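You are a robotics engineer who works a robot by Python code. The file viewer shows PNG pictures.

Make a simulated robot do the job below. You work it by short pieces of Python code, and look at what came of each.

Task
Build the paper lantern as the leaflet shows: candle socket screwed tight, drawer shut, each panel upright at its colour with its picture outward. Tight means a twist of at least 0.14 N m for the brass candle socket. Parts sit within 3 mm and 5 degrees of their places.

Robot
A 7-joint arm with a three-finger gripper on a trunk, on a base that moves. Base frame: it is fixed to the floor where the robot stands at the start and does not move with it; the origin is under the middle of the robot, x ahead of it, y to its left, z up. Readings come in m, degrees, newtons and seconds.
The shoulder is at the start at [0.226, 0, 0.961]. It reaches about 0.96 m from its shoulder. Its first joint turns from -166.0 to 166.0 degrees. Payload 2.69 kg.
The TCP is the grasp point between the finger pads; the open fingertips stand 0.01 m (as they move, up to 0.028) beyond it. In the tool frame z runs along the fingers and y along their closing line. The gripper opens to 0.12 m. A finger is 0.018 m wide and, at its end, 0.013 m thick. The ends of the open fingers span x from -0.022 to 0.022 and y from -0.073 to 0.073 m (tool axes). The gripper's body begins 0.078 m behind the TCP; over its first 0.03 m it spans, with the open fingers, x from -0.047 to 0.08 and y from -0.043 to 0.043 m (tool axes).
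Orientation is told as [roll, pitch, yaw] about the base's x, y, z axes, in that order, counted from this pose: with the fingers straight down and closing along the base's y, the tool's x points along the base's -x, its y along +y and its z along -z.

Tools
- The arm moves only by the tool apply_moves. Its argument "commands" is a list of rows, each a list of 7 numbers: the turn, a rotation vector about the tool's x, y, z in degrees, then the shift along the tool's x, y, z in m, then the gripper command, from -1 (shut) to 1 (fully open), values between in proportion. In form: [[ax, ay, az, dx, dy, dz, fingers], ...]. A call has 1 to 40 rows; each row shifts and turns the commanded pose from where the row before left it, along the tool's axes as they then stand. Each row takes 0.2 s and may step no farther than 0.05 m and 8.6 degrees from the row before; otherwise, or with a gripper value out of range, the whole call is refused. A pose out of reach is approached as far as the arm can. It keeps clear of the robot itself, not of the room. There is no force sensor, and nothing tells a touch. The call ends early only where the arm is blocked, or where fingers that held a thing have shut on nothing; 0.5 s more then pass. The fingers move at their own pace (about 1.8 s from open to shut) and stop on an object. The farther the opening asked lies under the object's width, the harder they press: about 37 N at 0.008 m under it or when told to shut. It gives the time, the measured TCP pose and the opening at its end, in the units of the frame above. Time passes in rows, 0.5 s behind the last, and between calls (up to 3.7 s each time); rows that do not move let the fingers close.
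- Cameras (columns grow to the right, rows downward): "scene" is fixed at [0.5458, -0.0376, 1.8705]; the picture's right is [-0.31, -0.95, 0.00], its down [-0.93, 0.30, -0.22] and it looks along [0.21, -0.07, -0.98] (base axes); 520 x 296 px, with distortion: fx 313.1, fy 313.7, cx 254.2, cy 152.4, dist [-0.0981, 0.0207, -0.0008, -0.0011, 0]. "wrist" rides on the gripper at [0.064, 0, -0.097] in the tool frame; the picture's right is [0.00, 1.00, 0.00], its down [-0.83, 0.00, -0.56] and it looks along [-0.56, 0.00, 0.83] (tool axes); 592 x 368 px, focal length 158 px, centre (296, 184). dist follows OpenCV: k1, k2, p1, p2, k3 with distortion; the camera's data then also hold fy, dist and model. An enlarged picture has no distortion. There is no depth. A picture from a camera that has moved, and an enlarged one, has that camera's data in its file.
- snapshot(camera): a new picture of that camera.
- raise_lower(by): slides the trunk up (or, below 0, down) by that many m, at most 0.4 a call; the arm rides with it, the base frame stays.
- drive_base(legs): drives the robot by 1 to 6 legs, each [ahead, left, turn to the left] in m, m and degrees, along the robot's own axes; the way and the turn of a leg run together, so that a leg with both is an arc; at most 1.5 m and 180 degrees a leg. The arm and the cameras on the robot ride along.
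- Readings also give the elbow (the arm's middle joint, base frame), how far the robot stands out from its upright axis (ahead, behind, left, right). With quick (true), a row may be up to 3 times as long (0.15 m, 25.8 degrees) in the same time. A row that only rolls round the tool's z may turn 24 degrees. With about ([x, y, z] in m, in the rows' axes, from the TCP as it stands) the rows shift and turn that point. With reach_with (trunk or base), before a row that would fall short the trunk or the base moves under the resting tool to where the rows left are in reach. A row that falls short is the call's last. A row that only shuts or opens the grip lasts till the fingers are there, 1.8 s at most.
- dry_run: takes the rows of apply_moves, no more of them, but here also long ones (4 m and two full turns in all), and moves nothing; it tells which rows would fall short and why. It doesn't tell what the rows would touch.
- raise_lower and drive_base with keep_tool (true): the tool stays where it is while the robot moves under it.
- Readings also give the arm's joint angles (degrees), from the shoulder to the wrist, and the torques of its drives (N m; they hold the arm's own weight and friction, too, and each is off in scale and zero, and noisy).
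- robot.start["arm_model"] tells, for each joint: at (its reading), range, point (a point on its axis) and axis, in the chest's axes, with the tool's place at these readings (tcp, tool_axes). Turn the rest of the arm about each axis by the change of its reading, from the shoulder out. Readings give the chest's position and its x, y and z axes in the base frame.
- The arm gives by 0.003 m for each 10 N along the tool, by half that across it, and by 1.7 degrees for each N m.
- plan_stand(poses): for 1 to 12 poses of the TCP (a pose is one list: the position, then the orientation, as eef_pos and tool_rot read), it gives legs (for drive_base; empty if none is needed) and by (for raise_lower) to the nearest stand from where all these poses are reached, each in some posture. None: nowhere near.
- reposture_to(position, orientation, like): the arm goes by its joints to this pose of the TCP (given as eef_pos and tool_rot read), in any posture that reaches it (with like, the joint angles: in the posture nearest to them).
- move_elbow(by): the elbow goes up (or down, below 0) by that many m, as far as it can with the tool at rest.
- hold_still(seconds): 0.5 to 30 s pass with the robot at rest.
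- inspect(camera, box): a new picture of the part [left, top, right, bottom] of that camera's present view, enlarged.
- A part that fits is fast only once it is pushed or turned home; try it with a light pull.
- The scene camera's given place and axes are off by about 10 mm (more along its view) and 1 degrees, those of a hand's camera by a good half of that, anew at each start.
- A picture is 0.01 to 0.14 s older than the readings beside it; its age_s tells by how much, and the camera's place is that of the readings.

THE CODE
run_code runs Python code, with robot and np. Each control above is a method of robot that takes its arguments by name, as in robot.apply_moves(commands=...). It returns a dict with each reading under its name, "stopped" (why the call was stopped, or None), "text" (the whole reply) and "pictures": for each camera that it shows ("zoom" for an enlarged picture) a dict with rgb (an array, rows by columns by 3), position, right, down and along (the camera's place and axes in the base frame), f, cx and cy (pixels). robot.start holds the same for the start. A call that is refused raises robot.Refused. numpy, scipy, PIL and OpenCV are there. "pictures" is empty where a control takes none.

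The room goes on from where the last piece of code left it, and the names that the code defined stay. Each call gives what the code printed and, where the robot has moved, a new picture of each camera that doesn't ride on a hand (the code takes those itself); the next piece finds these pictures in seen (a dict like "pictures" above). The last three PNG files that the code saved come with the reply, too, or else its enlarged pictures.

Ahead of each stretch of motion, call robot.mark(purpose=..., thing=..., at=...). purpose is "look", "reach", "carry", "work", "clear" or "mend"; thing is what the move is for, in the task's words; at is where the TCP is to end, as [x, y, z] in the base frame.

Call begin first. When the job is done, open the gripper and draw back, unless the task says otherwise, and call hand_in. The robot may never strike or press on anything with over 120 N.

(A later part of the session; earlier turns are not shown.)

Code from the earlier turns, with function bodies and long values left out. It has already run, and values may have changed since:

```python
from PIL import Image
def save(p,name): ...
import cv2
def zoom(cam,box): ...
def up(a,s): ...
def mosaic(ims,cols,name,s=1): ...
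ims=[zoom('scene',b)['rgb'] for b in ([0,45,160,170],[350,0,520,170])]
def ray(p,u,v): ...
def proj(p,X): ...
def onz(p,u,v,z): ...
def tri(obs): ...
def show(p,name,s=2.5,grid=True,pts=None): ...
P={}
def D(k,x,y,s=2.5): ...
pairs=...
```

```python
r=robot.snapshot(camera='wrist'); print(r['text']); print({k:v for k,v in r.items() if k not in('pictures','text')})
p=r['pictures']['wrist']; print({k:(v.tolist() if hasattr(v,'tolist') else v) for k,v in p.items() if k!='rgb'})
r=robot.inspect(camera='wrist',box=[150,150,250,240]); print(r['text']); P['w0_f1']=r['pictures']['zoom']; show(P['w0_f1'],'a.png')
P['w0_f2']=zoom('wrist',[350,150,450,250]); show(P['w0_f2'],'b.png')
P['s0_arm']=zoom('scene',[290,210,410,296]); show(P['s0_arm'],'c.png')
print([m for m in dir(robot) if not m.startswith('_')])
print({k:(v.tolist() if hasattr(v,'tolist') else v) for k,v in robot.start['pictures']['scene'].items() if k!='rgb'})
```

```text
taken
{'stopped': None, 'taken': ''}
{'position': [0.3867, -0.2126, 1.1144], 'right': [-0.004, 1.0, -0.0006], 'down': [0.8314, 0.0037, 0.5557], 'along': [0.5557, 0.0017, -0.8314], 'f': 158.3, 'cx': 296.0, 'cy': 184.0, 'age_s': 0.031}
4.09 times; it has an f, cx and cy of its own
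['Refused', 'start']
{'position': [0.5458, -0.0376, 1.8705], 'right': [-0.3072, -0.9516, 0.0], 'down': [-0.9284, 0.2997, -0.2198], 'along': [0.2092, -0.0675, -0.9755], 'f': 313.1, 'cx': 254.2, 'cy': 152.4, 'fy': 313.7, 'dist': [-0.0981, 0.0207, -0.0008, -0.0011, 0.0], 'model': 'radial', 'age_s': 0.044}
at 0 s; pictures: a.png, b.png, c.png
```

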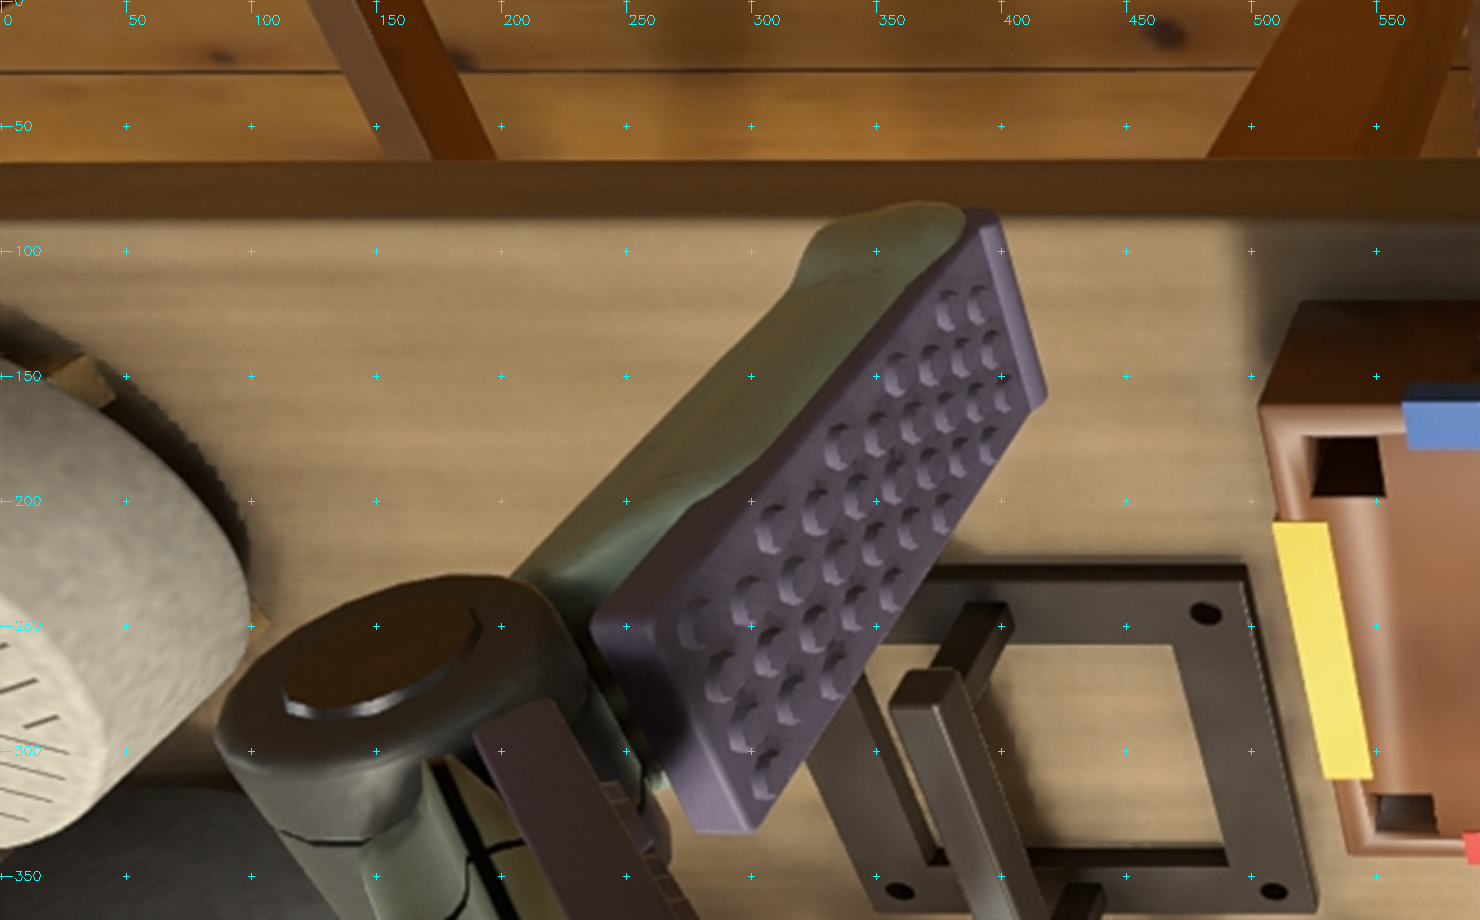

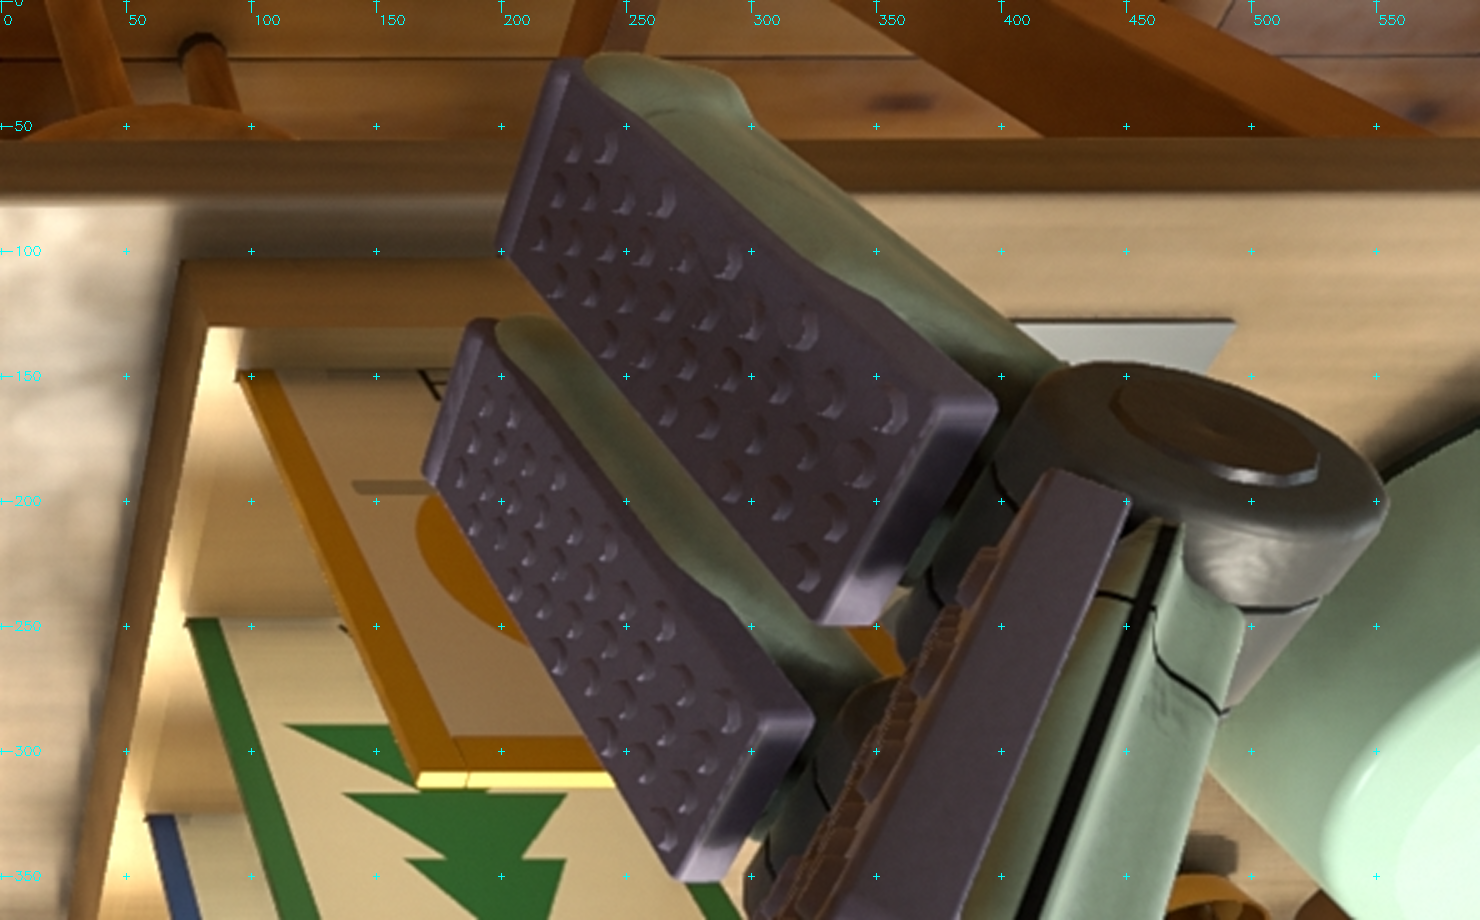

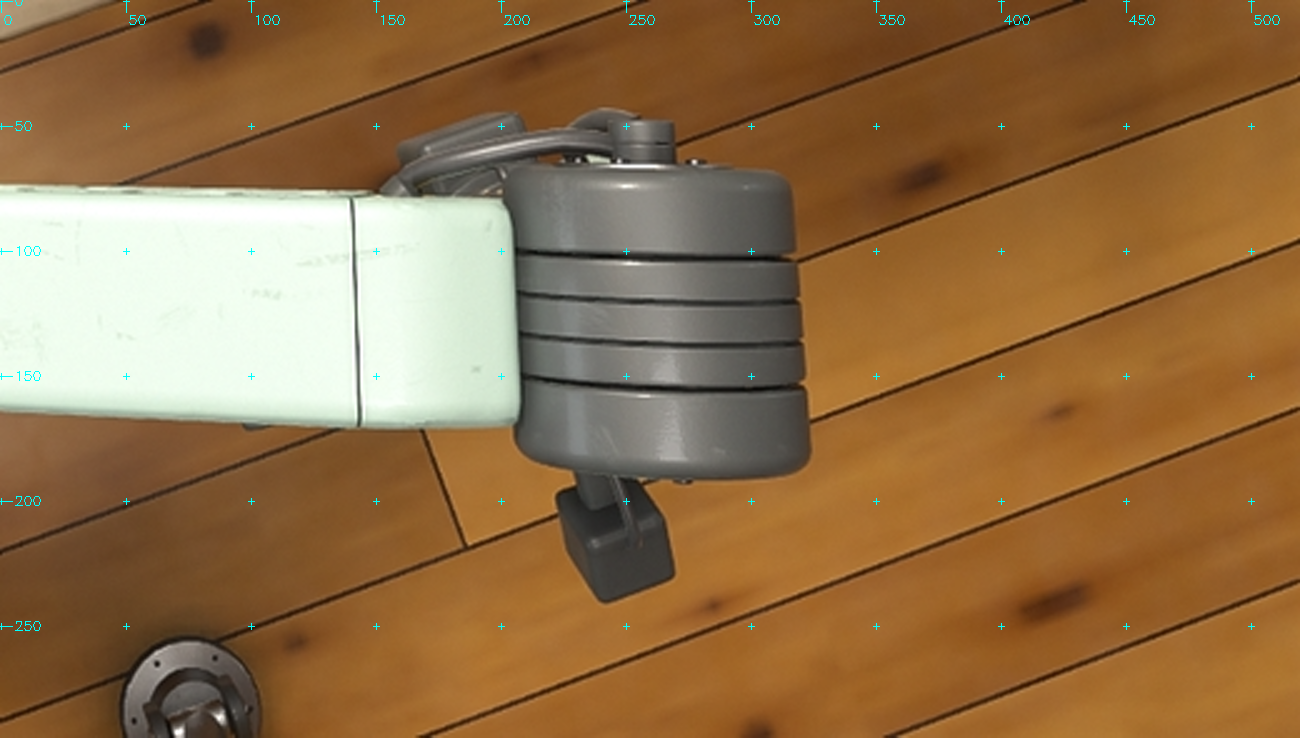

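```python
from scipy.spatial.transform import Rotation as Rot
from scipy.optimize import least_squares
from scipy import ndimage
def show(p,name,s=2.5,grid=True,pts=None,segs=None,gamma=1.0):
    if isinstance(p,str): p=cam(p)
    a=up(p['rgb'],s).copy()
    if gamma!=1: a=(255*(a/255.)**gamma).astype(np.uint8)
    if grid:
        h,w=a.shape[:2]
        for x in range(0,w,100):
            cv2.line(a,(x,0),(x,12),(0,255,255),1); cv2.putText(a,str(x),(x+2,24),0,0.45,(0,255,255),1)
            for y in range(0,h,100): cv2.drawMarker(a,(x,y),(0,255,255),0,7,1)
        for y in range(0,h,100):
            cv2.line(a,(0,y),(12,y),(0,255,255),1); cv2.putText(a,str(y),(14,y+4),0,0.45,(0,255,255),1)
    if pts is not None:
        for q in proj(p,np.array(pts)):
            cv2.drawMarker(a,(int(q[0]*s),int(q[1]*s)),(255,0,255),0,11,1)
    if segs is not None:
        for A,B in segs:
            if min((np.array([A,B])-p['position'])@p['along'])<0.005: continue
            q=((proj(p,np.array([A,B]))*s-.5)*16).round().astype(int)
            if np.abs(q).max()<1e6: cv2.line(a,tuple(map(int,q[0])),tuple(map(int,q[1])),(255,0,255),1,cv2.LINE_AA,4)
    if name: Image.fromarray(a).save(name)
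    return a
def cam(k): return P[k]
P['s0_L']=zoom('scene',[40,150,200,275]); show('s0_L','a.png')
P['s0_R']=zoom('scene',[350,55,510,170]); show('s0_R','b.png')
P['s0_M']=zoom('scene',[195,75,375,230]); show('s0_M','c.png')
```

```text
at 0 s; pictures: a.png, b.png, c.png
```

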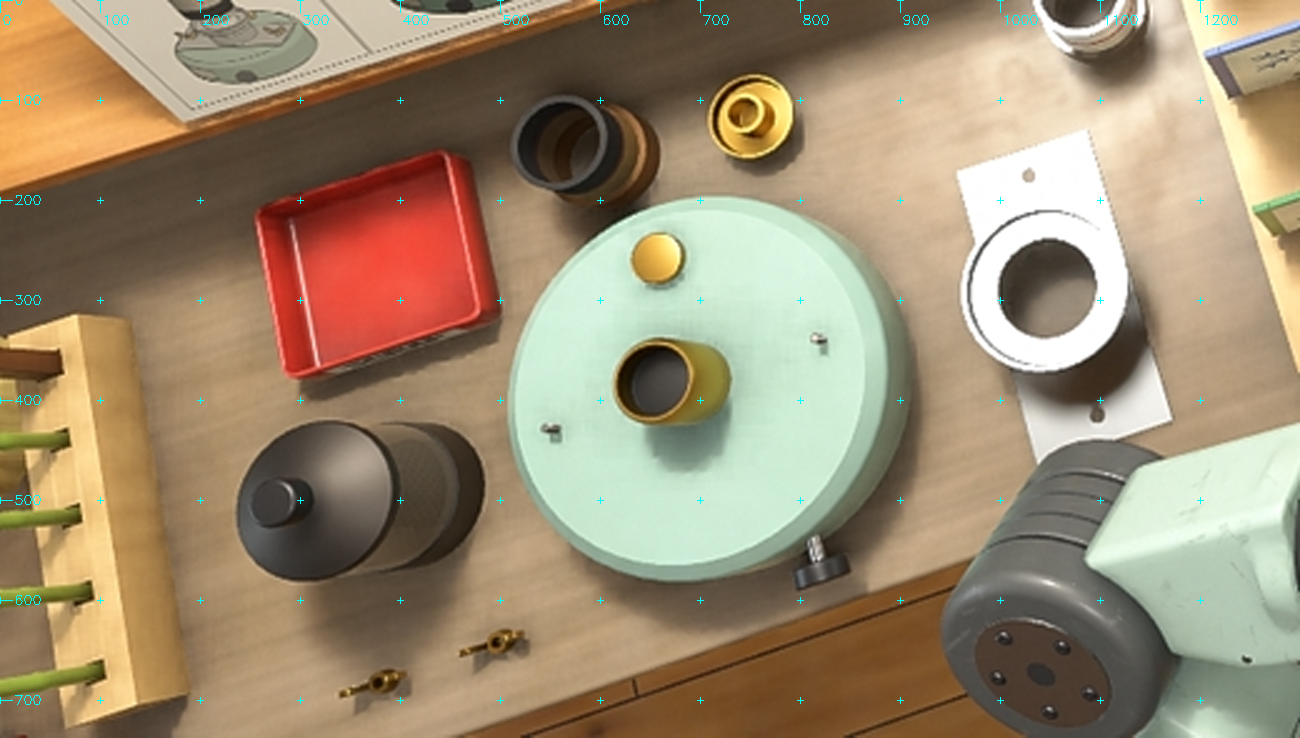

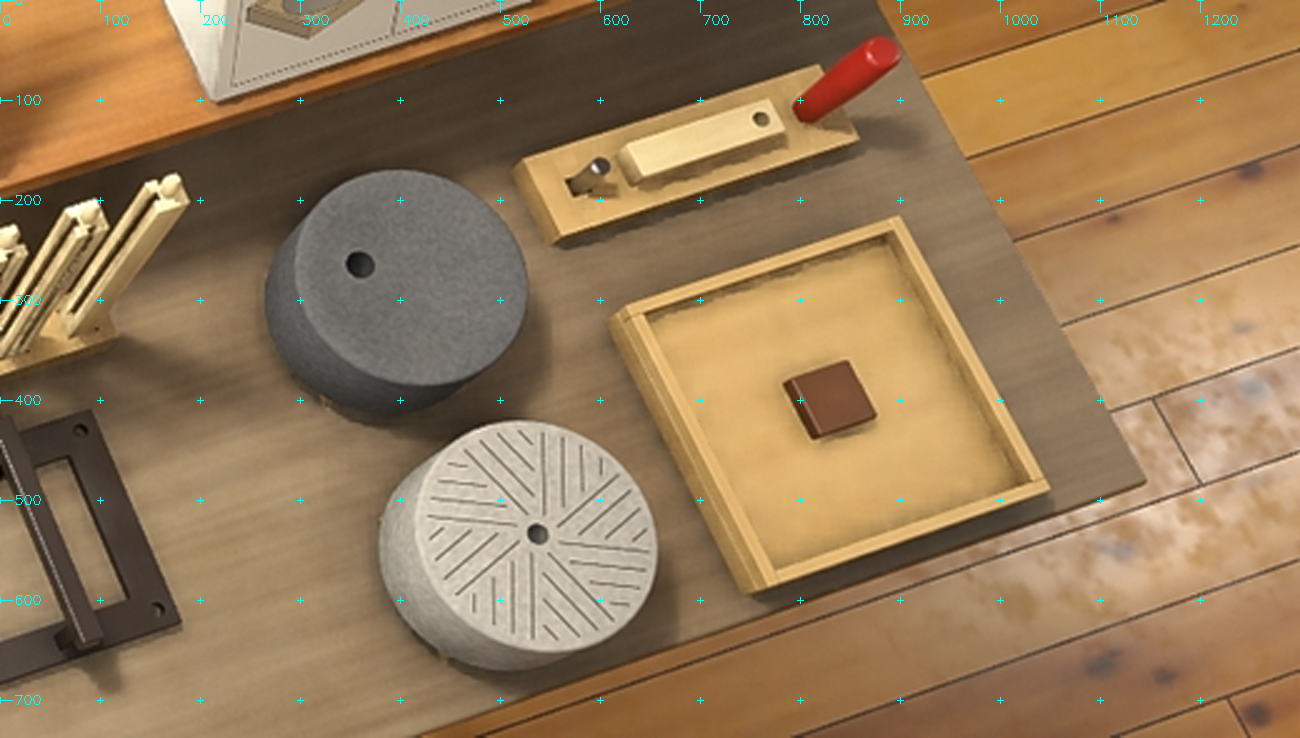

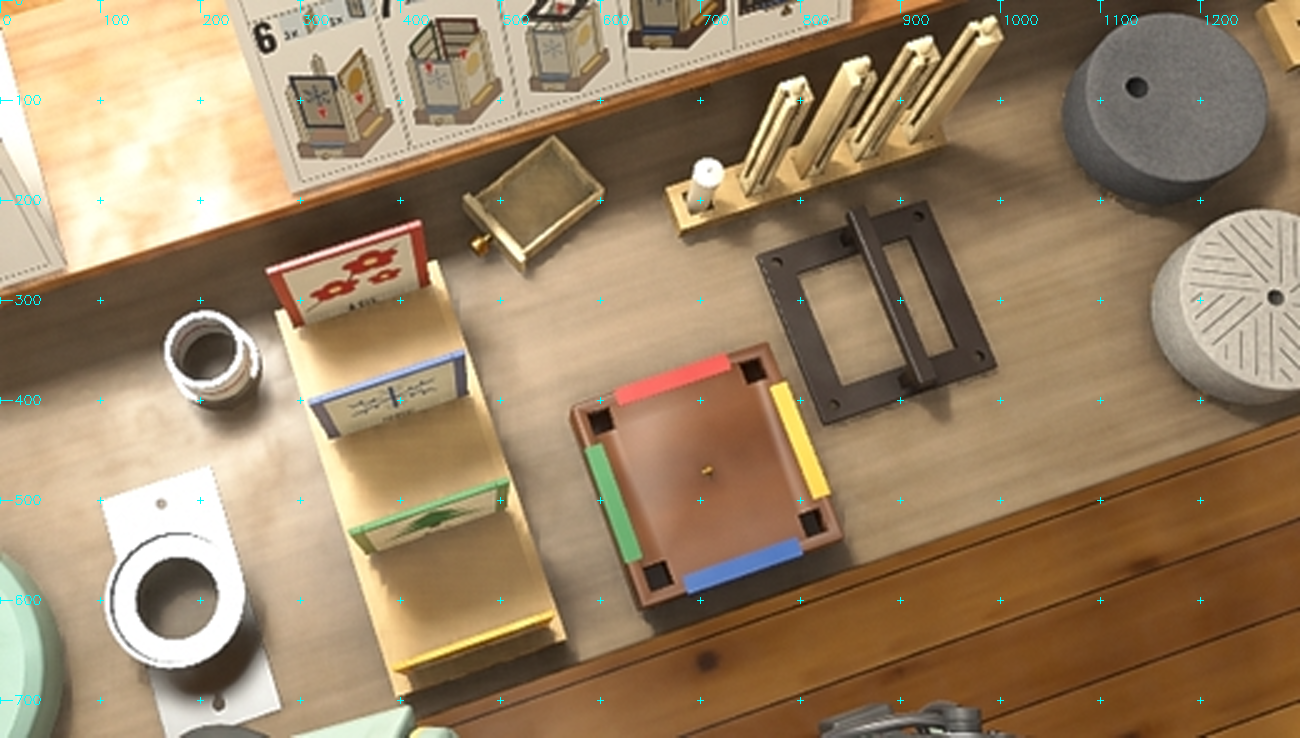

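```python
R0=np.diag([-1.,1,-1])
def Rtool(rpy): return Rot.from_euler('xyz',rpy,degrees=True).as_matrix()@R0
def rpy_of(R): return Rot.from_matrix(R@R0).as_euler('xyz',degrees=True)
def rv(v):
    return cv2.Rodrigues(np.array(v,float))[0]
V={};PRI={};VIEW={};OBS=[];LOBS=[]
def par(n,v,s=1.0):
    V[n]=float(v);PRI[n]=(float(v),s)
def par3(n,v,s=1.0):
    s=np.broadcast_to(s,3)
    for i,c in enumerate('xyz'): par(n+'.'+c,v[i],s[i])
def g3(n): return np.array([V[n+'.x'],V[n+'.y'],V[n+'.z']])
par3('sct',[0,0,0],[.01,.01,.015]);par3('scr',[0,0,0],.017)
par3('wmt',[0.064,0,-0.097],.005);par3('wmr',[0,0,0],.01)
a_=np.radians(33.76)
Mnom=np.array([[0,1,0],[-np.cos(a_),0,-np.sin(a_)],[-np.sin(a_),0,np.cos(a_)]]).T  # columns right, down, along in tool
SC=robot.start['pictures']['scene']
Snom=Rot.from_matrix(np.array([SC['right'],SC['down'],SC['along']]).T).as_matrix()
def addview(v,pos,R,st=.0005,sr=.0017):
    VIEW[v]=(np.array(pos,float),R);par3(v+'t',[0,0,0],st);par3(v+'r',[0,0,0],sr)
def toolpose(v):
    p,R=VIEW[v];return p+g3(v+'t'),rv(g3(v+'r'))@R
def campose(v):
    if v[0]=='s': return np.array(SC['position'])+g3('sct'),rv(g3('scr'))@Snom
    p,R=toolpose(v);return p+R@g3('wmt'),R@rv(g3('wmr'))@Mnom
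def cam(k):
    p=dict(P[k]);o,R=campose(k.split('_')[0]);p.update(position=o,right=R[:,0],down=R[:,1],along=R[:,2]);return p
def D(k,x,y,s=2.5): return (cam(k),x/s,y/s)
def ob(k,fn,x,y,sig=0.7,s=2.5,tag=''): OBS.append((k,fn,x/s,y/s,sig,tag))
def free(n,obs,sig=.7):
    X,e=tri([D(*o) for o in obs]);par3(n,X,1.0)
    for o in obs: ob(o[0],(lambda n=n:g3(n)),o[1],o[2],sig,tag=n)
def resid():
    C={};out=[]
    def pr(k,X):
        v=k.split('_')[0]
        if v not in C: C[v]=campose(v)
        o,R=C[v];d=(X-o)@R;p=P[k]
        return p['cx']+p['f']*d[0]/d[2],p['cy']+p['f']*d[1]/d[2]
    for k,fn,u,v,s,t in OBS:
        q=pr(k,fn());out+=[(q[0]-u)/s,(q[1]-v)/s]
    for k,fn,pts,s,t in LOBS:
        A,B=fn();a=pr(k,A);b=pr(k,B);dx=b[0]-a[0];dy=b[1]-a[1];L=(dx*dx+dy*dy)**.5
        for u,v in pts: out.append(((u-a[0])*dy-(v-a[1])*dx)/L/s)
    return out
SD={}
def solve(names=None,verbose=True):
    names=list(V) if names is None else list(names)
    mu=np.array([PRI[n][0] for n in names]);sg=np.array([PRI[n][1] for n in names])
    def f(x):
        for n,xx in zip(names,x): V[n]=xx
        r=np.array(resid());r=np.sign(r)*np.sqrt(2*4*(np.sqrt(1+r*r/4)-1))
        return np.concatenate([r,(x-mu)/sg])
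    s=least_squares(f,[V[n] for n in names],x_scale=np.minimum(sg,.01),method='trf',max_nfev=15,diff_step=None)
    f(s.x)
    try:
        cov=np.linalg.inv(s.jac.T@s.jac)
        for n,c in zip(names,np.sqrt(np.diag(cov))): SD[n]=c
    except Exception as e: print(e)
    r=np.array(resid())
    if verbose:
        print('rms',np.sqrt((r**2).mean()).round(2),'n',len(r))
        i=0
        for o in OBS:
            if np.hypot(*r[i:i+2])>3.5: print('  bad',o[0],o[5],r[i:i+2].round(1))
            i+=2
        for o in LOBS:
            n=len(o[2])
            if np.abs(r[i:i+n]).max()>3.5: print('  badL',o[0],o[4],r[i:i+n].round(1))
            i+=n
def pv(*pre):
    for q in pre:
        print('  '.join('%s=%.4f(%.1f)'%(n,V[n],1000*SD.get(n,0)) for n in V if n==q or n.startswith(q+'.') or n.startswith(q+'_')))
p=P['w0_base'];Rc=Rot.from_matrix(np.array([p['right'],p['down'],p['along']]).T).as_matrix();Rt=Rc@Mnom.T
print('tool from cam',p['position']-Rt@[.064,0,-.097],rpy_of(Rt))
addview('w0',(np.array(robot.start['eef_pos'])+p['position']-Rt@[.064,0,-.097])/2,Rtool((rpy_of(Rt)+np.array(robot.start['tool_rot']))/2),.0008,.002)
# base model
par3('B',[.652,-.23,.84]);par('B_th',0,.05);par('B_hp',.056,.01);par('B_hs',.0085,.01);par('B_sl',.041,.01);par('B_si',.064,.01);par('B_so',.077,.01);par('B_sz',.0005,.001);par('T_z',.80)
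def Bp(x,y,z=0):
    c,s=np.cos(V['B_th']),np.sin(V['B_th']);return np.array([V['B.x']+c*x-s*y,V['B.y']+s*x+c*y,V['B.z']+z])
def strip(side,io,sg):
    def f():
        r=V['B_s'+io];l=sg*V['B_sl']
        return Bp(*{'b':(-r,l),'r':(r,l),'g':(l,r),'y':(l,-r)}[side],V['B_sz'])
    return f
def hole(sx,sy,ax,ay): return lambda: Bp(sx*V['B_hp']+ax*V['B_hs'],sy*V['B_hp']+ay*V['B_hs'])
L=[(strip('b','o',-1),(474,255),(855,531)),(strip('b','o',1),(981,254),(579,628)),(strip('b','i',-1),(481,315),(840,491)),(strip('b','i',1),(980,314),(564,586)),
(strip('r','i',-1),(553,808),(682,85)),(strip('r','i',1),(966,808),(413,174)),(strip('r','o',-1),(557,846),(669,47)),(strip('r','o',1),(965,847),(400,136)),
(strip('y','o',-1),(307,410),(921,385)),(strip('y','i',-1),(377,410),(882,399)),(strip('y','o',1),(376,738),(815,116)),(strip('y','i',1),(438,738),(776,129)),
(strip('g','o',-1),(1166,409),(429,554)),(strip('g','i',-1),(1096,409),(469,539)),(strip('g','o',1),(1136,738),(330,279)),(strip('g','i',1),(1075,738),(370,265)),
(hole(-1,1,-1,1),(1118,298),(486,623)),(hole(-1,1,1,-1),(1016,376),(525,547)),(hole(-1,-1,-1,-1),(345,298),(918,474)),(hole(-1,-1,1,1),(455,376),(843,437)),
(hole(1,1,-1,-1),(1000,758),(407,229)),(hole(1,-1,-1,1),(514,758),(721,124))]
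for i,(fn,a,b) in enumerate(L): ob('w0_base',fn,*a,tag='base%d'%i);ob('s0_base',fn,*b,tag='base%d'%i)
free('stud',[('w0_base',743,614),('s0_base',628,327)])
free('fh1',[('w0_base',222,526),('s0_base',929,174)])
free('fh2',[('w0_base',310,883),('s0_M',777,261)])
free('fh3',[('w0_posts',233,402),('s0_M',918,217)])
free('mill1',[('w0_R',523,325),('s0_R',538,534)])
free('mill2',[('w0_R',771,537),('s0_R',360,265)])
free('mill3',[('w0_R',374,513),('s0_R',761,119)])
free('mill4',[('w0_R',538,526),('s0_R',600,167)],1)
free('cap',[('w0_L',1014,515),('s0_L',656,258)],1)
free('tube',[('w0_L',1229,502),('s0_L',654,381)],1)
free('chim',[('w0_L',970,582),('s0_L',560,145)],1)
free('sock',[('w0_L',779,523),('s0_L',744,114)],1)
free('cand',[('w0_posts',757,762),('s0_M',708,172)],1)
free('ypan',[('w0_f2',418,786),('s0_M',551,612)],1)
free('gpan',[('w0_L',294,572),('s0_M',506,478)],1)
# fingers
par('F_tip',.010,.0005)
def tp(v,x,y,z): 
    def f():
        p,R=toolpose(v);return p+R@np.array([x,y,V[z] if isinstance(z,str) else z])
    return f
for k,x,y,u,v in [('w0_f1',.009,-.06,1000,208),('w0_f1',-.009,-.06,1050,400),('w0_f2',.022,.06,553,57),('w0_f2',.004,.06,494,250),('w0_f2',-.004,.06,470,317),('w0_f2',-.022,.06,419,476)]:
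    ob(k,tp('w0',x,y,'F_tip'),u,v,3,tag='finger')
solve();pv('sct','scr','wmt','wmr','w0t','w0r','B','stud','fh1','fh2','fh3','sock','cand','ypan','gpan','chim','tube','cap','F')
```

```text
tool from cam [ 0.4507 -0.2124  1.0174] [-0.0356  0.0017  0.2298]
rms 0.35 n 160
sct.x=0.0030(6.4)  sct.y=-0.0070(5.5)  sct.z=0.0004(13.6)
scr.x=-0.0054(4.8)  scr.y=-0.0128(6.2)  scr.z=-0.0033(5.0)
wmt.x=0.0708(0.5)  wmt.y=-0.0029(0.7)  wmt.z=-0.1013(0.7)
wmr.x=0.0045(2.7)  wmr.y=0.0011(2.7)  wmr.z=-0.0038(4.6)
w0t.x=-0.0000(0.8)  w0t.y=0.0000(0.8)  w0t.z=-0.0000(0.8)
w0r.x=-0.0000(1.9)  w0r.y=-0.0001(2.0)  w0r.z=0.0001(2.0)
B.x=0.6675(5.3)  B.y=-0.2413(1.5)  B.z=0.8263(5.6)  B_th=0.0110(5.0)  B_hp=0.0593(1.1)  B_hs=0.0087(0.2)  B_sl=0.0437(0.8)  B_si=0.0654(1.2)  B_so=0.0781(1.4)  B_sz=0.0010(0.2)
stud.x=0.6675(5.4)  stud.y=-0.2414(1.5)  stud.z=0.8354(5.4)
fh1.x=0.6892(5.9)  fh1.y=-0.3566(3.1)  fh1.z=0.7893(6.4)
fh2.x=0.8103(8.3)  fh2.y=-0.3561(3.4)  fh2.z=0.7875(6.6)
fh3.x=0.8092(8.3)  fh3.y=-0.4741(5.4)  fh3.z=0.7893(6.6)
sock.x=0.8600(9.5)  sock.y=0.2991(10.0)  sock.z=0.8123(6.3)
cand.x=0.8720(9.4)  cand.y=-0.3114(3.0)  cand.z=0.8619(5.2)
ypan.x=0.6013(4.3)  ypan.y=-0.0968(2.5)  ypan.z=0.9429(3.6)
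gpan.x=0.6902(5.8)  gpan.y=-0.0955(2.7)  gpan.z=0.9433(3.7)
chim.x=0.8662(9.7)  chim.y=0.3949(11.8)  chim.z=0.8467(5.7)
tube.x=0.7053(6.6)  tube.y=0.3503(10.6)  tube.z=0.8987(4.5)
cap.x=0.7810(8.0)  cap.y=0.3514(10.8)  cap.z=0.8561(5.4)
F_tip=0.0100(0.5)
at 0 s; pictures: none, as the robot has not moved
```

```python
P['s0_dr']=zoom('scene',[225,92,305,140]); show('s0_dr','a.png',gamma=.8)
P['w0_dr']=zoom('wrist',[260,228,350,285]); show('w0_dr','b.png',gamma=.8)
P['s0_posts']=zoom('scene',[285,75,370,125]); show('s0_posts','c.png')
# shelf edge: intersect the planes through the edge seen by each camera
def plane(k,a,b):
    o,d1=ray(*D(k,*a));_,d2=ray(*D(k,*b));n=np.cross(d1,d2);return n/np.linalg.norm(n),o
def ray_plane(obs,n,o2):
    o,d=ray(*obs);return o+d*((o2-o)@n)/(d@n)
n,o=plane('w0_R',(60,724),(760,722))
for q in [(0,287),(300,198),(900,5)]: print('shelf top edge',ray_plane(D('s0_M',*q),n,o))
n,o=plane('w0_R',(216,745),(730,743))
for q in [(296,193),(850,22)]: print('leaflet foot',ray_plane(D('s0_M',*q),n,o))
n,o=plane('w0_R',(0,111),(1480,106))
for q in [(480,718),(1280,423)]: print('table edge',ray_plane(D('s0_M',*q),n,o))
```

```text
shelf top edge [0.9333 0.1944 0.8972]
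shelf top edge [ 0.9303 -0.0219  0.9005]
shelf top edge [ 0.9369 -0.4769  0.9022]
leaflet foot [ 0.9306 -0.0205  0.9109]
leaflet foot [ 0.9304 -0.4323  0.9152]
table edge [ 0.5535 -0.0318  0.8026]
table edge [ 0.5723 -0.6757  0.7831]
at 0 s; pictures: a.png, b.png, c.png
```

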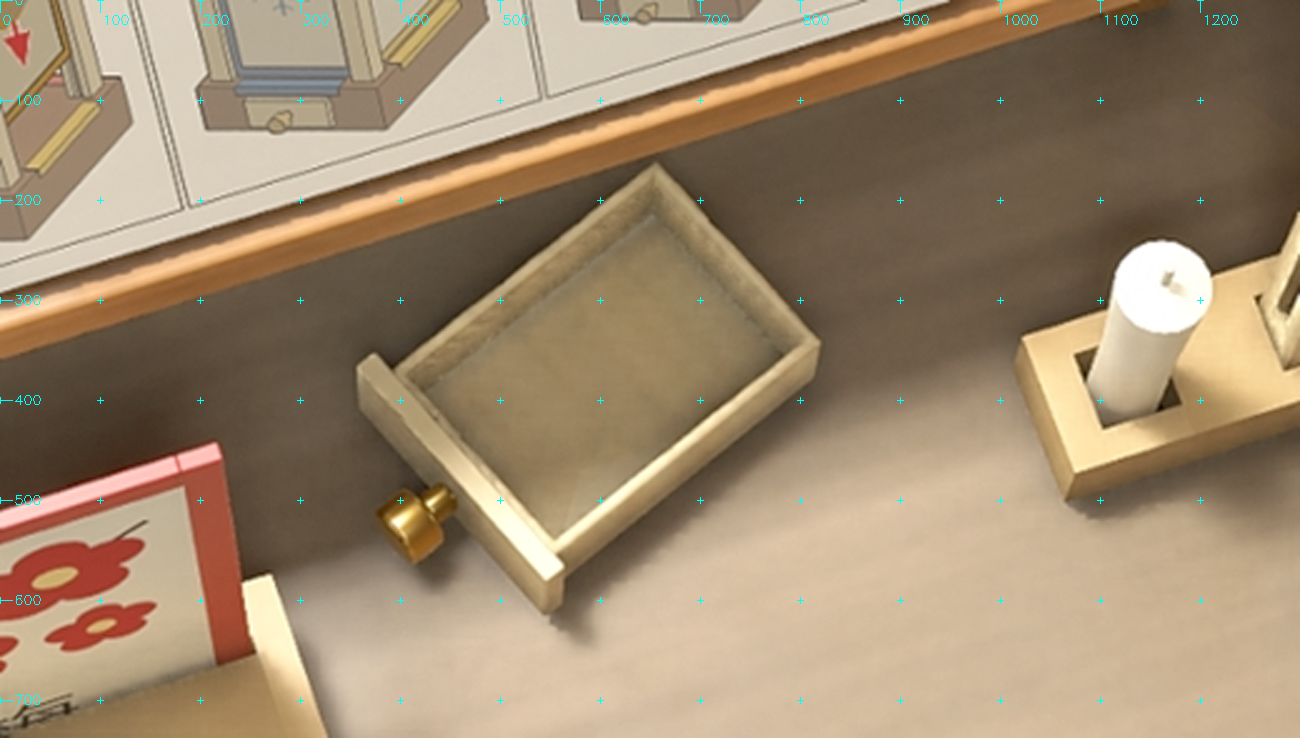

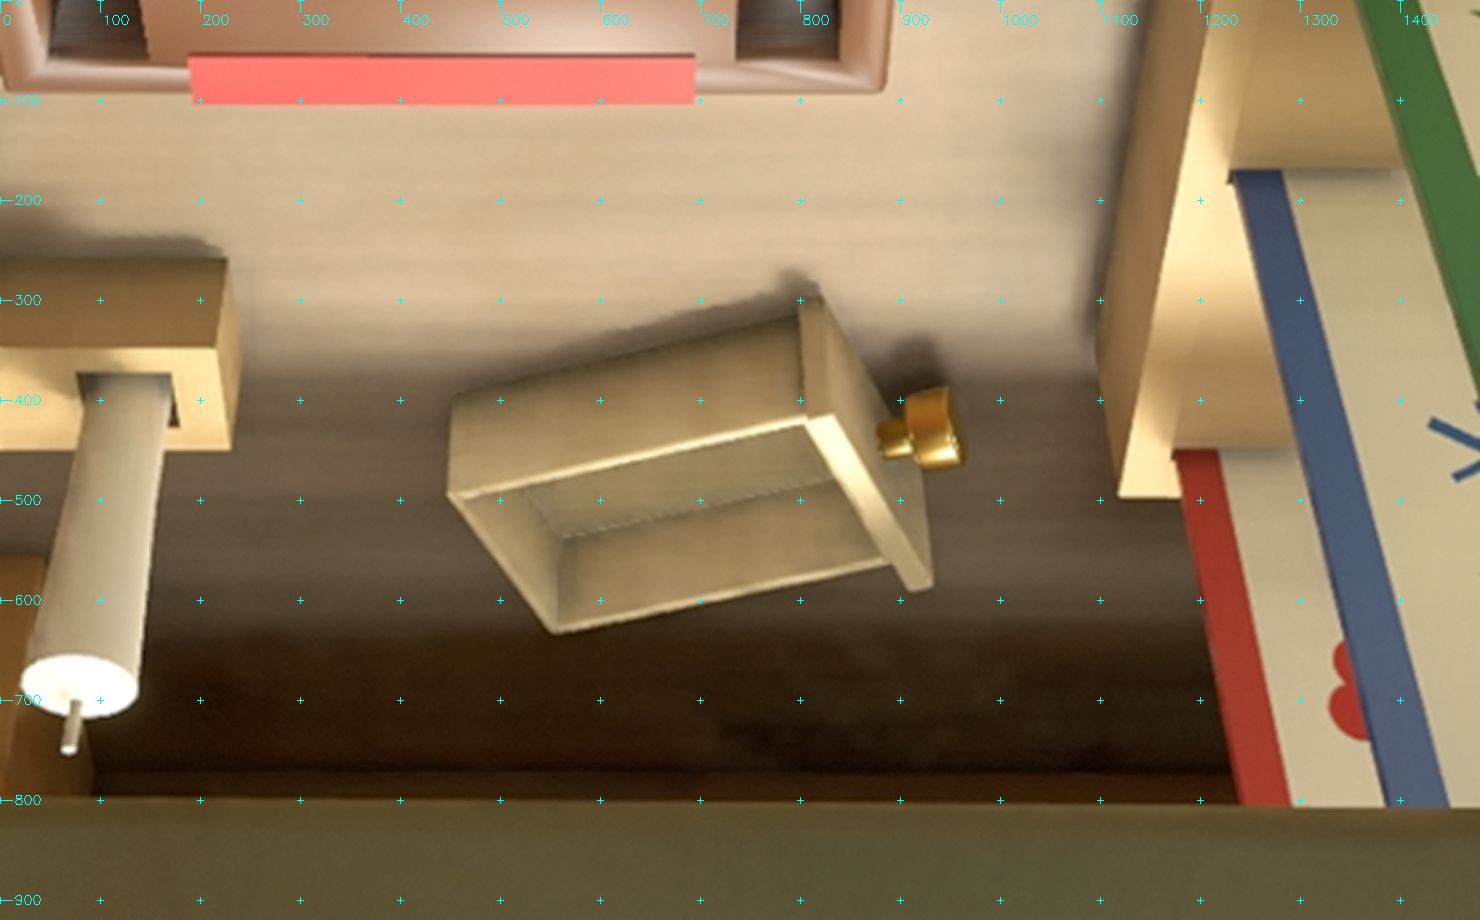

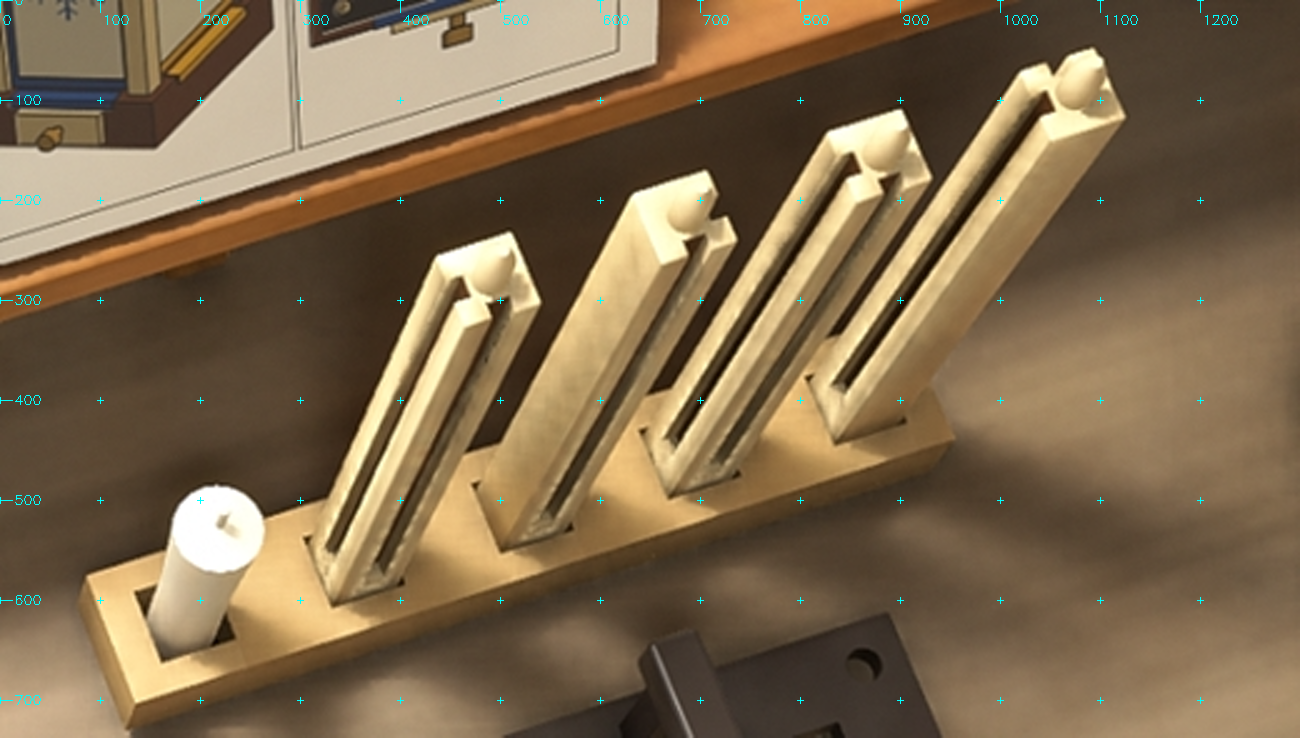

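```python
_G={}
def edge(k,fn,w=3,t0=.15,t1=.85,sig=.5,tag='',minc=6,add=True,pol=0):
    p=cam(k);A,B=fn()
    if min((np.array([A,B])-p['position'])@p['along'])<0.005: return None
    a,b=proj(p,np.array([A+(B-A)*t0,A+(B-A)*t1]));L=np.linalg.norm(b-a)
    if L<3: return None
    d=(b-a)/L;n=np.array([-d[1],d[0]]);H,W=p['rgb'].shape[:2]
    if k not in _G: _G[k]=ndimage.gaussian_filter(p['rgb'].astype(float),(.6,.6,0))
    ts=np.linspace(0,L,int(min(max(L,5),200)));c=a+ts[:,None]*d
    ok=(c[:,0]>w+3)&(c[:,0]<W-w-3)&(c[:,1]>w+3)&(c[:,1]<H-w-3)
    if ok.sum()<5: return None
    ts=ts[ok];c=c[ok];ss=np.arange(-w-1,w+1.01,.25)
    Q=c[:,None,:]+ss[None,:,None]*n-.5
    I=np.stack([ndimage.map_coordinates(_G[k][...,ch],[Q[...,1],Q[...,0]],order=1) for ch in range(3)],-1)
    I=ndimage.uniform_filter1d(I,3,0)
    dI=I[:,4:]-I[:,:-4];g=np.linalg.norm(dI,axis=-1)/1.73;s2=ss[2:-2]
    if pol: g=g*(np.sign(dI.sum(-1))==pol)
    g=ndimage.gaussian_filter1d(g,1.5,1)
    j=g.argmax(1);m=g.max(1);ok=(j>0)&(j<len(s2)-1)&(m>minc)
    if ok.sum()<max(4,.5*len(ts)): return None
    i=np.where(ok)[0];j=j[ok];y0,y1,y2=g[i,j-1],g[i,j],g[i,j+1]
    off=s2[j]+.25*.5*(y0-y2)/(y0-2*y1+y2-1e-9);t=ts[ok]
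    best=None
    rng=np.random.default_rng(0)
    for _ in range(40):
        i1,i2=rng.choice(len(t),2,replace=False);sl=(off[i2]-off[i1])/(t[i2]-t[i1]);inl=np.abs(off-off[i1]-sl*(t-t[i1]))<.45
        if best is None or inl.sum()>best.sum(): best=inl
    if best.sum()<max(4,.45*len(ts)): return None
    co=np.polyfit(t[best],off[best],1);tt=np.percentile(t[best],[12,88])
    pts=[tuple(a+x*d+np.polyval(co,x)*n) for x in tt]
    if add: LOBS.append((k,fn,pts,sig,tag))
    return pts
def seg(f,g): return lambda:(f(),g())
def base_edges():
    E=[]
    for s in 'brgy':
        E+=[(seg(strip(s,'i',-1),strip(s,'i',1)),'st_i'+s),(seg(strip(s,'o',-1),strip(s,'o',1)),'st_o'+s),(seg(strip(s,'i',-1),strip(s,'o',-1)),'st_a'+s),(seg(strip(s,'i',1),strip(s,'o',1)),'st_b'+s)]
    for sx in(-1,1):
        for sy in(-1,1):
            for a,b in [((-1,-1),(-1,1)),((-1,1),(1,1)),((1,1),(1,-1)),((1,-1),(-1,-1))]:
                E.append((seg(hole(sx,sy,*a),hole(sx,sy,*b)),'ho%d%d%s%s'%(sx,sy,a,b)))
    return E
# drawer on the table: origin at the back face of the front plate, bottom centre; +x toward the rear
par3('D',[.86,-.15,.785]);par('D_th',-1.15);par('D_L',.075,.02);par('D_w',.028,.02);par('D_h',.022,.02);par('D_pw',.032,.02);par('D_pt',.005,.005);par('D_ph',.025,.02)
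def Dp(x,y,z):
    c,s=np.cos(V['D_th']),np.sin(V['D_th']);return np.array([V['D.x']+c*x-s*y,V['D.y']+s*x+c*y,V['D.z']+z])
L=[(lambda:Dp(V['D_L'],V['D_w'],V['D_h']),(553,635),(657,162)),(lambda:Dp(V['D_L'],-V['D_w'],V['D_h']),(446,494),(821,342)),(lambda:Dp(V['D_L'],-V['D_w'],0),(453,397),(815,378)),
(lambda:Dp(-V['D_pt'],-V['D_pw'],V['D_ph']),(832,414),(546,581)),(lambda:Dp(0,-V['D_pw'],V['D_ph']),(806,420),(565,567)),(lambda:Dp(-V['D_pt'],-V['D_pw'],0),(823,295),(545,617)),
(lambda:Dp(-V['D_pt'],V['D_pw'],V['D_ph']),(935,586),(357,366)),(lambda:Dp(0,V['D_pw'],V['D_ph']),(910,593),(375,352))]
for i,(fn,a,b) in enumerate(L): ob('w0_dr',fn,*a,tag='dr%d'%i);ob('s0_dr',fn,*b,tag='dr%d'%i)
free('rk1',[('w0_dr',217,348),('s0_dr',1074,472)]);free('rk2',[('w0_dr',231,450),('s0_dr',1022,338)]);free('rk3',[('w0_dr',227,259),('s0_dr',1067,503)])
free('wick',[('w0_dr',69,749),('s0_dr',1170,270)],1)
# table front edge, horizontal
par('T_x',.565);par('T_th',0,.05)
def Tp(y): return np.array([V['T_x']-V['T_th']*(y+.24),y,V['T_z']])
V['T_z']=.785
def lob(k,fn,pts,sig=.7,s=2.5,tag=''): LOBS.append((k,fn,[(x/s,y/s) for x,y in pts],sig,tag))
solve();pv('D','rk1','rk2','rk3','B')
V['T_z']=V['D.z'];q=onz(*D('w0_M',740,457),V['T_z']);V['T_x']=q[0];V['T_th']=V['B_th'];print(q)
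tb=lambda:(Tp(-.9),Tp(.6))
show('s0_M','a.png',segs=[tb()]+[e() for e,t in base_edges()]);show('w0_R','b.png',segs=[tb()]);show('s0_R','c.png',segs=[tb()])
```

```text
rms 0.36 n 208
D.x=0.8986(9.4)  D.y=-0.1568(2.6)  D.z=0.7817(6.3)  D_th=-1.1868(5.6)  D_L=0.0832(1.5)  D_w=0.0300(0.6)  D_h=0.0232(0.6)  D_pw=0.0346(0.7)  D_pt=0.0056(0.3)  D_ph=0.0277(0.6)
rk1.x=0.8539(8.6)  rk1.y=-0.2916(2.6)  rk1.z=0.8023(6.0)
rk2.x=0.8889(9.2)  rk2.y=-0.2911(2.7)  rk2.z=0.8030(6.0)
rk3.x=0.8529(8.6)  rk3.y=-0.2920(2.6)  rk3.z=0.7819(6.3)
B.x=0.6675(5.2)  B.y=-0.2413(1.5)  B.z=0.8261(5.4)  B_th=0.0111(4.9)  B_hp=0.0594(1.1)  B_hs=0.0087(0.2)  B_sl=0.0437(0.8)  B_si=0.0654(1.2)  B_so=0.0781(1.4)  B_sz=0.0010(0.2)
[ 0.5679 -0.2154  0.7817]
at 0 s; pictures: a.png, b.png, c.png
```

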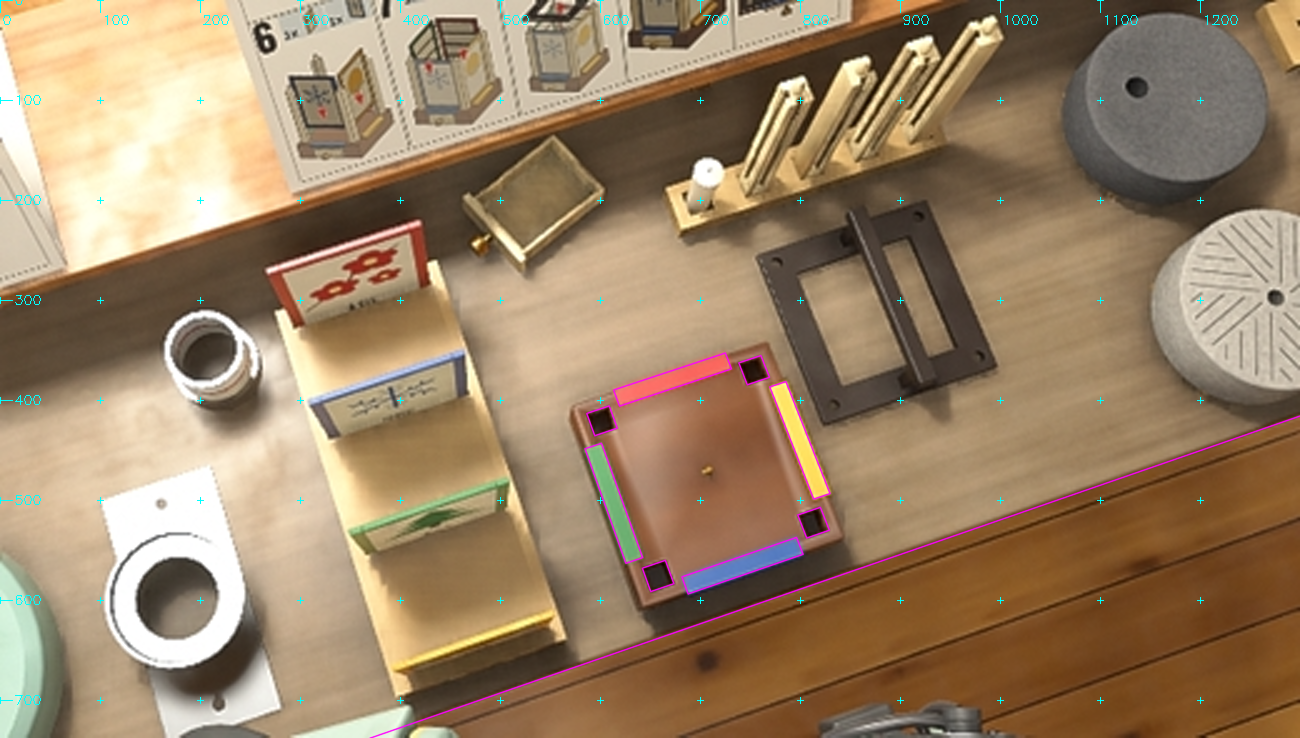

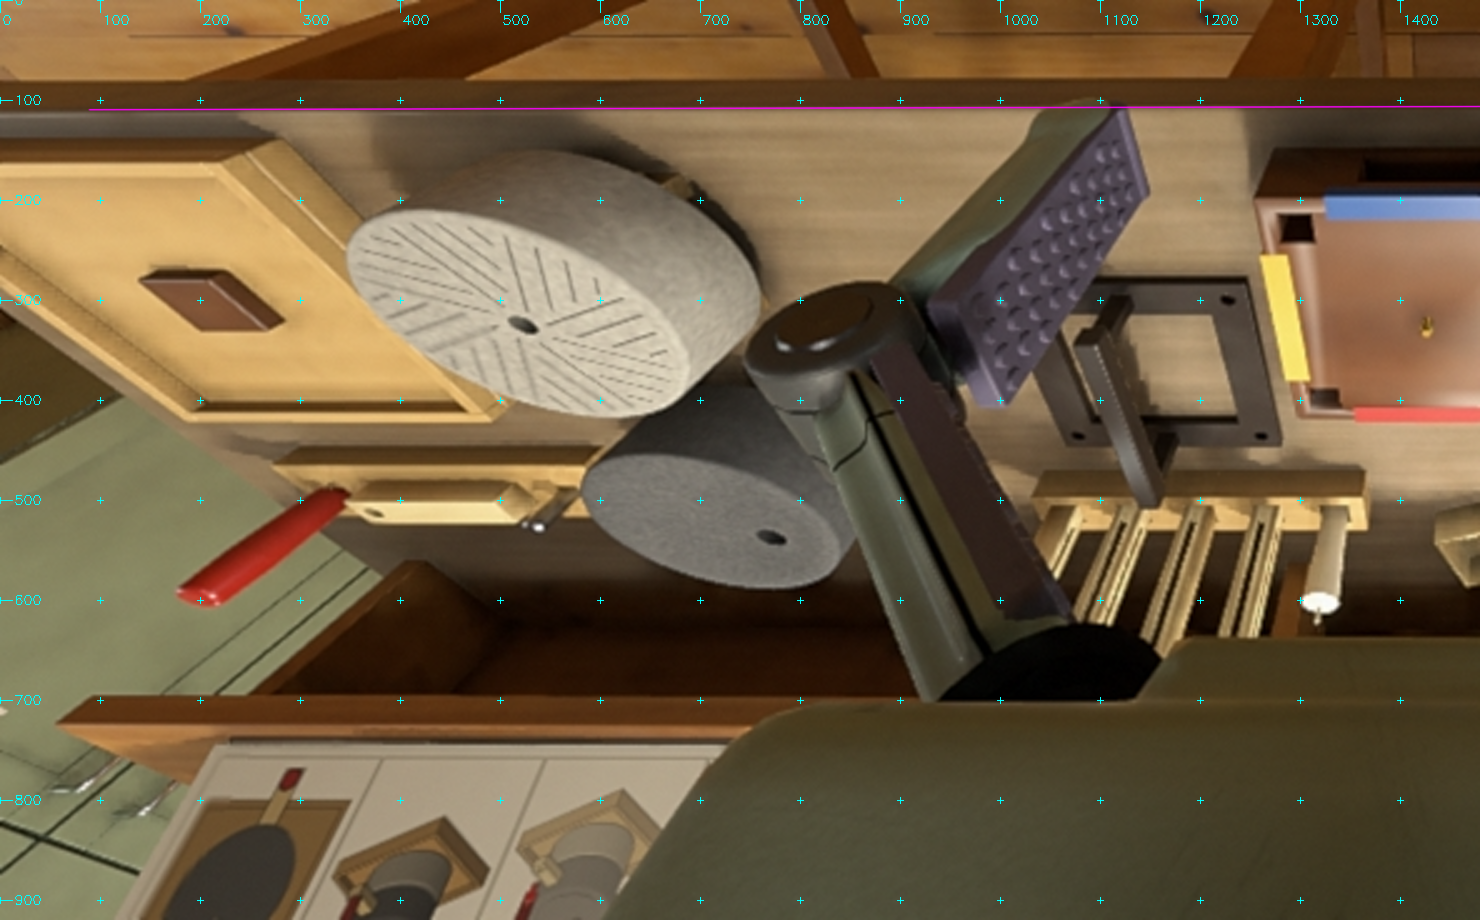

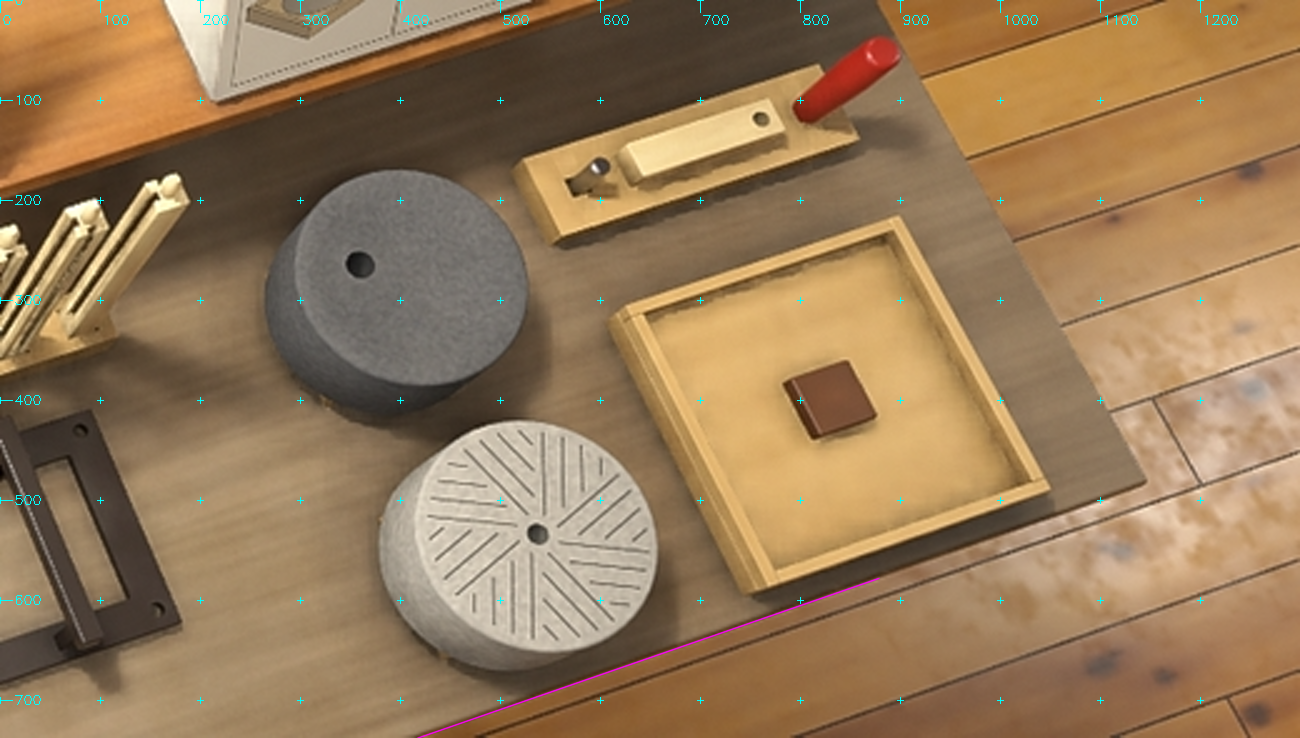

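```python
n,o=plane('w0_R',(60,724),(760,722))
for q in [(0,331),(1000,24)]: print('shelf top edge',ray_plane(D('s0_dr',*q),n,o))
n,o=plane('w0_R',(92,697),(900,696))
for q in [(0,358),(1165,0)]: print('shelf bottom edge',ray_plane(D('s0_dr',*q),n,o))
def onx(obs,x):
    o,d=ray(*obs);return o+d*(x-o[0])/d[0]
def ony(obs,y):
    o,d=ray(*obs);return o+d*(y-o[1])/d[1]
zr=V['rk1.z']
for nm,q in [('c n+y',(162,661)),('c f+y',(135,592)),('c n-y',(236,639)),('p1 n+y',(332,606)),('p1 f+y',(303,537)),('p1 n-y',(405,584)),('p2 n+y',(501,552)),('p3 n+y',(669,498)),('p4 n+y',(836,444))]:
    print(nm,onz(*D('s0_posts',*q),zr))
xr=onz(*D('s0_posts',332,606),zr)[0]
for nm,q in [('p1',(464,328)),('p1',(542,303)),('p2',(661,266)),('p3',(857,203)),('p4',(1050,141)),('p4',(1125,117))]: print(nm,'top near',onx(D('s0_posts',*q),xr+.001))
P['s0_pan']=zoom('scene',[180,115,290,225]);show('s0_pan','a.png')
for q in [(551,612),(392,664),(506,478),(348,531),(464,350),(308,399),(422,220),(266,269)]: print(onz(*D('s0_M',*q),V['ypan.z']))
r=robot.dry_run(commands=[[0,0,0,-.3,0,0,1]]);print(r)
print(robot.plan_stand(poses=[[.87,-.47,1.0,0,0,0],[.86,.30,.83,0,0,0],[.667,-.24,1.13,0,0,0]]))
```

```text
shelf top edge [ 0.9265 -0.0601  0.9021]
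shelf top edge [ 0.9262 -0.2873  0.9044]
shelf bottom edge [ 0.9257 -0.0585  0.889 ]
shelf bottom edge [ 0.9255 -0.3271  0.8914]
c n+y [ 0.8623 -0.3019  0.8023]
c f+y [ 0.8817 -0.3016  0.8023]
c n-y [ 0.862  -0.3216  0.8023]
p1 n+y [ 0.8628 -0.3476  0.8023]
p1 f+y [ 0.8824 -0.347   0.8023]
p1 n-y [ 0.8626 -0.3671  0.8023]
p2 n+y [ 0.8631 -0.3932  0.8023]
p3 n+y [ 0.8636 -0.4388  0.8023]
p4 n+y [ 0.8641 -0.4845  0.8023]
p1 top near [ 0.8638 -0.3488  0.9705]
p1 top near [ 0.8638 -0.3666  0.9712]
p2 top near [ 0.8638 -0.3941  0.9715]
p3 top near [ 0.8638 -0.4391  0.9732]
p4 top near [ 0.8638 -0.4836  0.9749]
p4 top near [ 0.8638 -0.5009  0.9755]
[ 0.6004 -0.0956  0.9429]
[0.6007 0.0086 0.9429]
[ 0.6899 -0.0952  0.9429]
[0.6886 0.0109 0.9429]
[ 0.7789 -0.0953  0.9429]
[0.779  0.011  0.9429]
[ 0.8732 -0.0959  0.9429]
[0.8724 0.0128 0.9429]
{'stopped': None, 'text': 'every row is in reach', 'every row is in reach': '', 'pictures': {}}
{'stopped': None, 'text': 'legs: [[0.3, -0.15, 0.0]]\nby: 0.0', 'legs': [[0.3, -0.15, 0.0]], 'by': 0.0, 'pictures': {}}
at 0 s; pictures: scene, a.png
```

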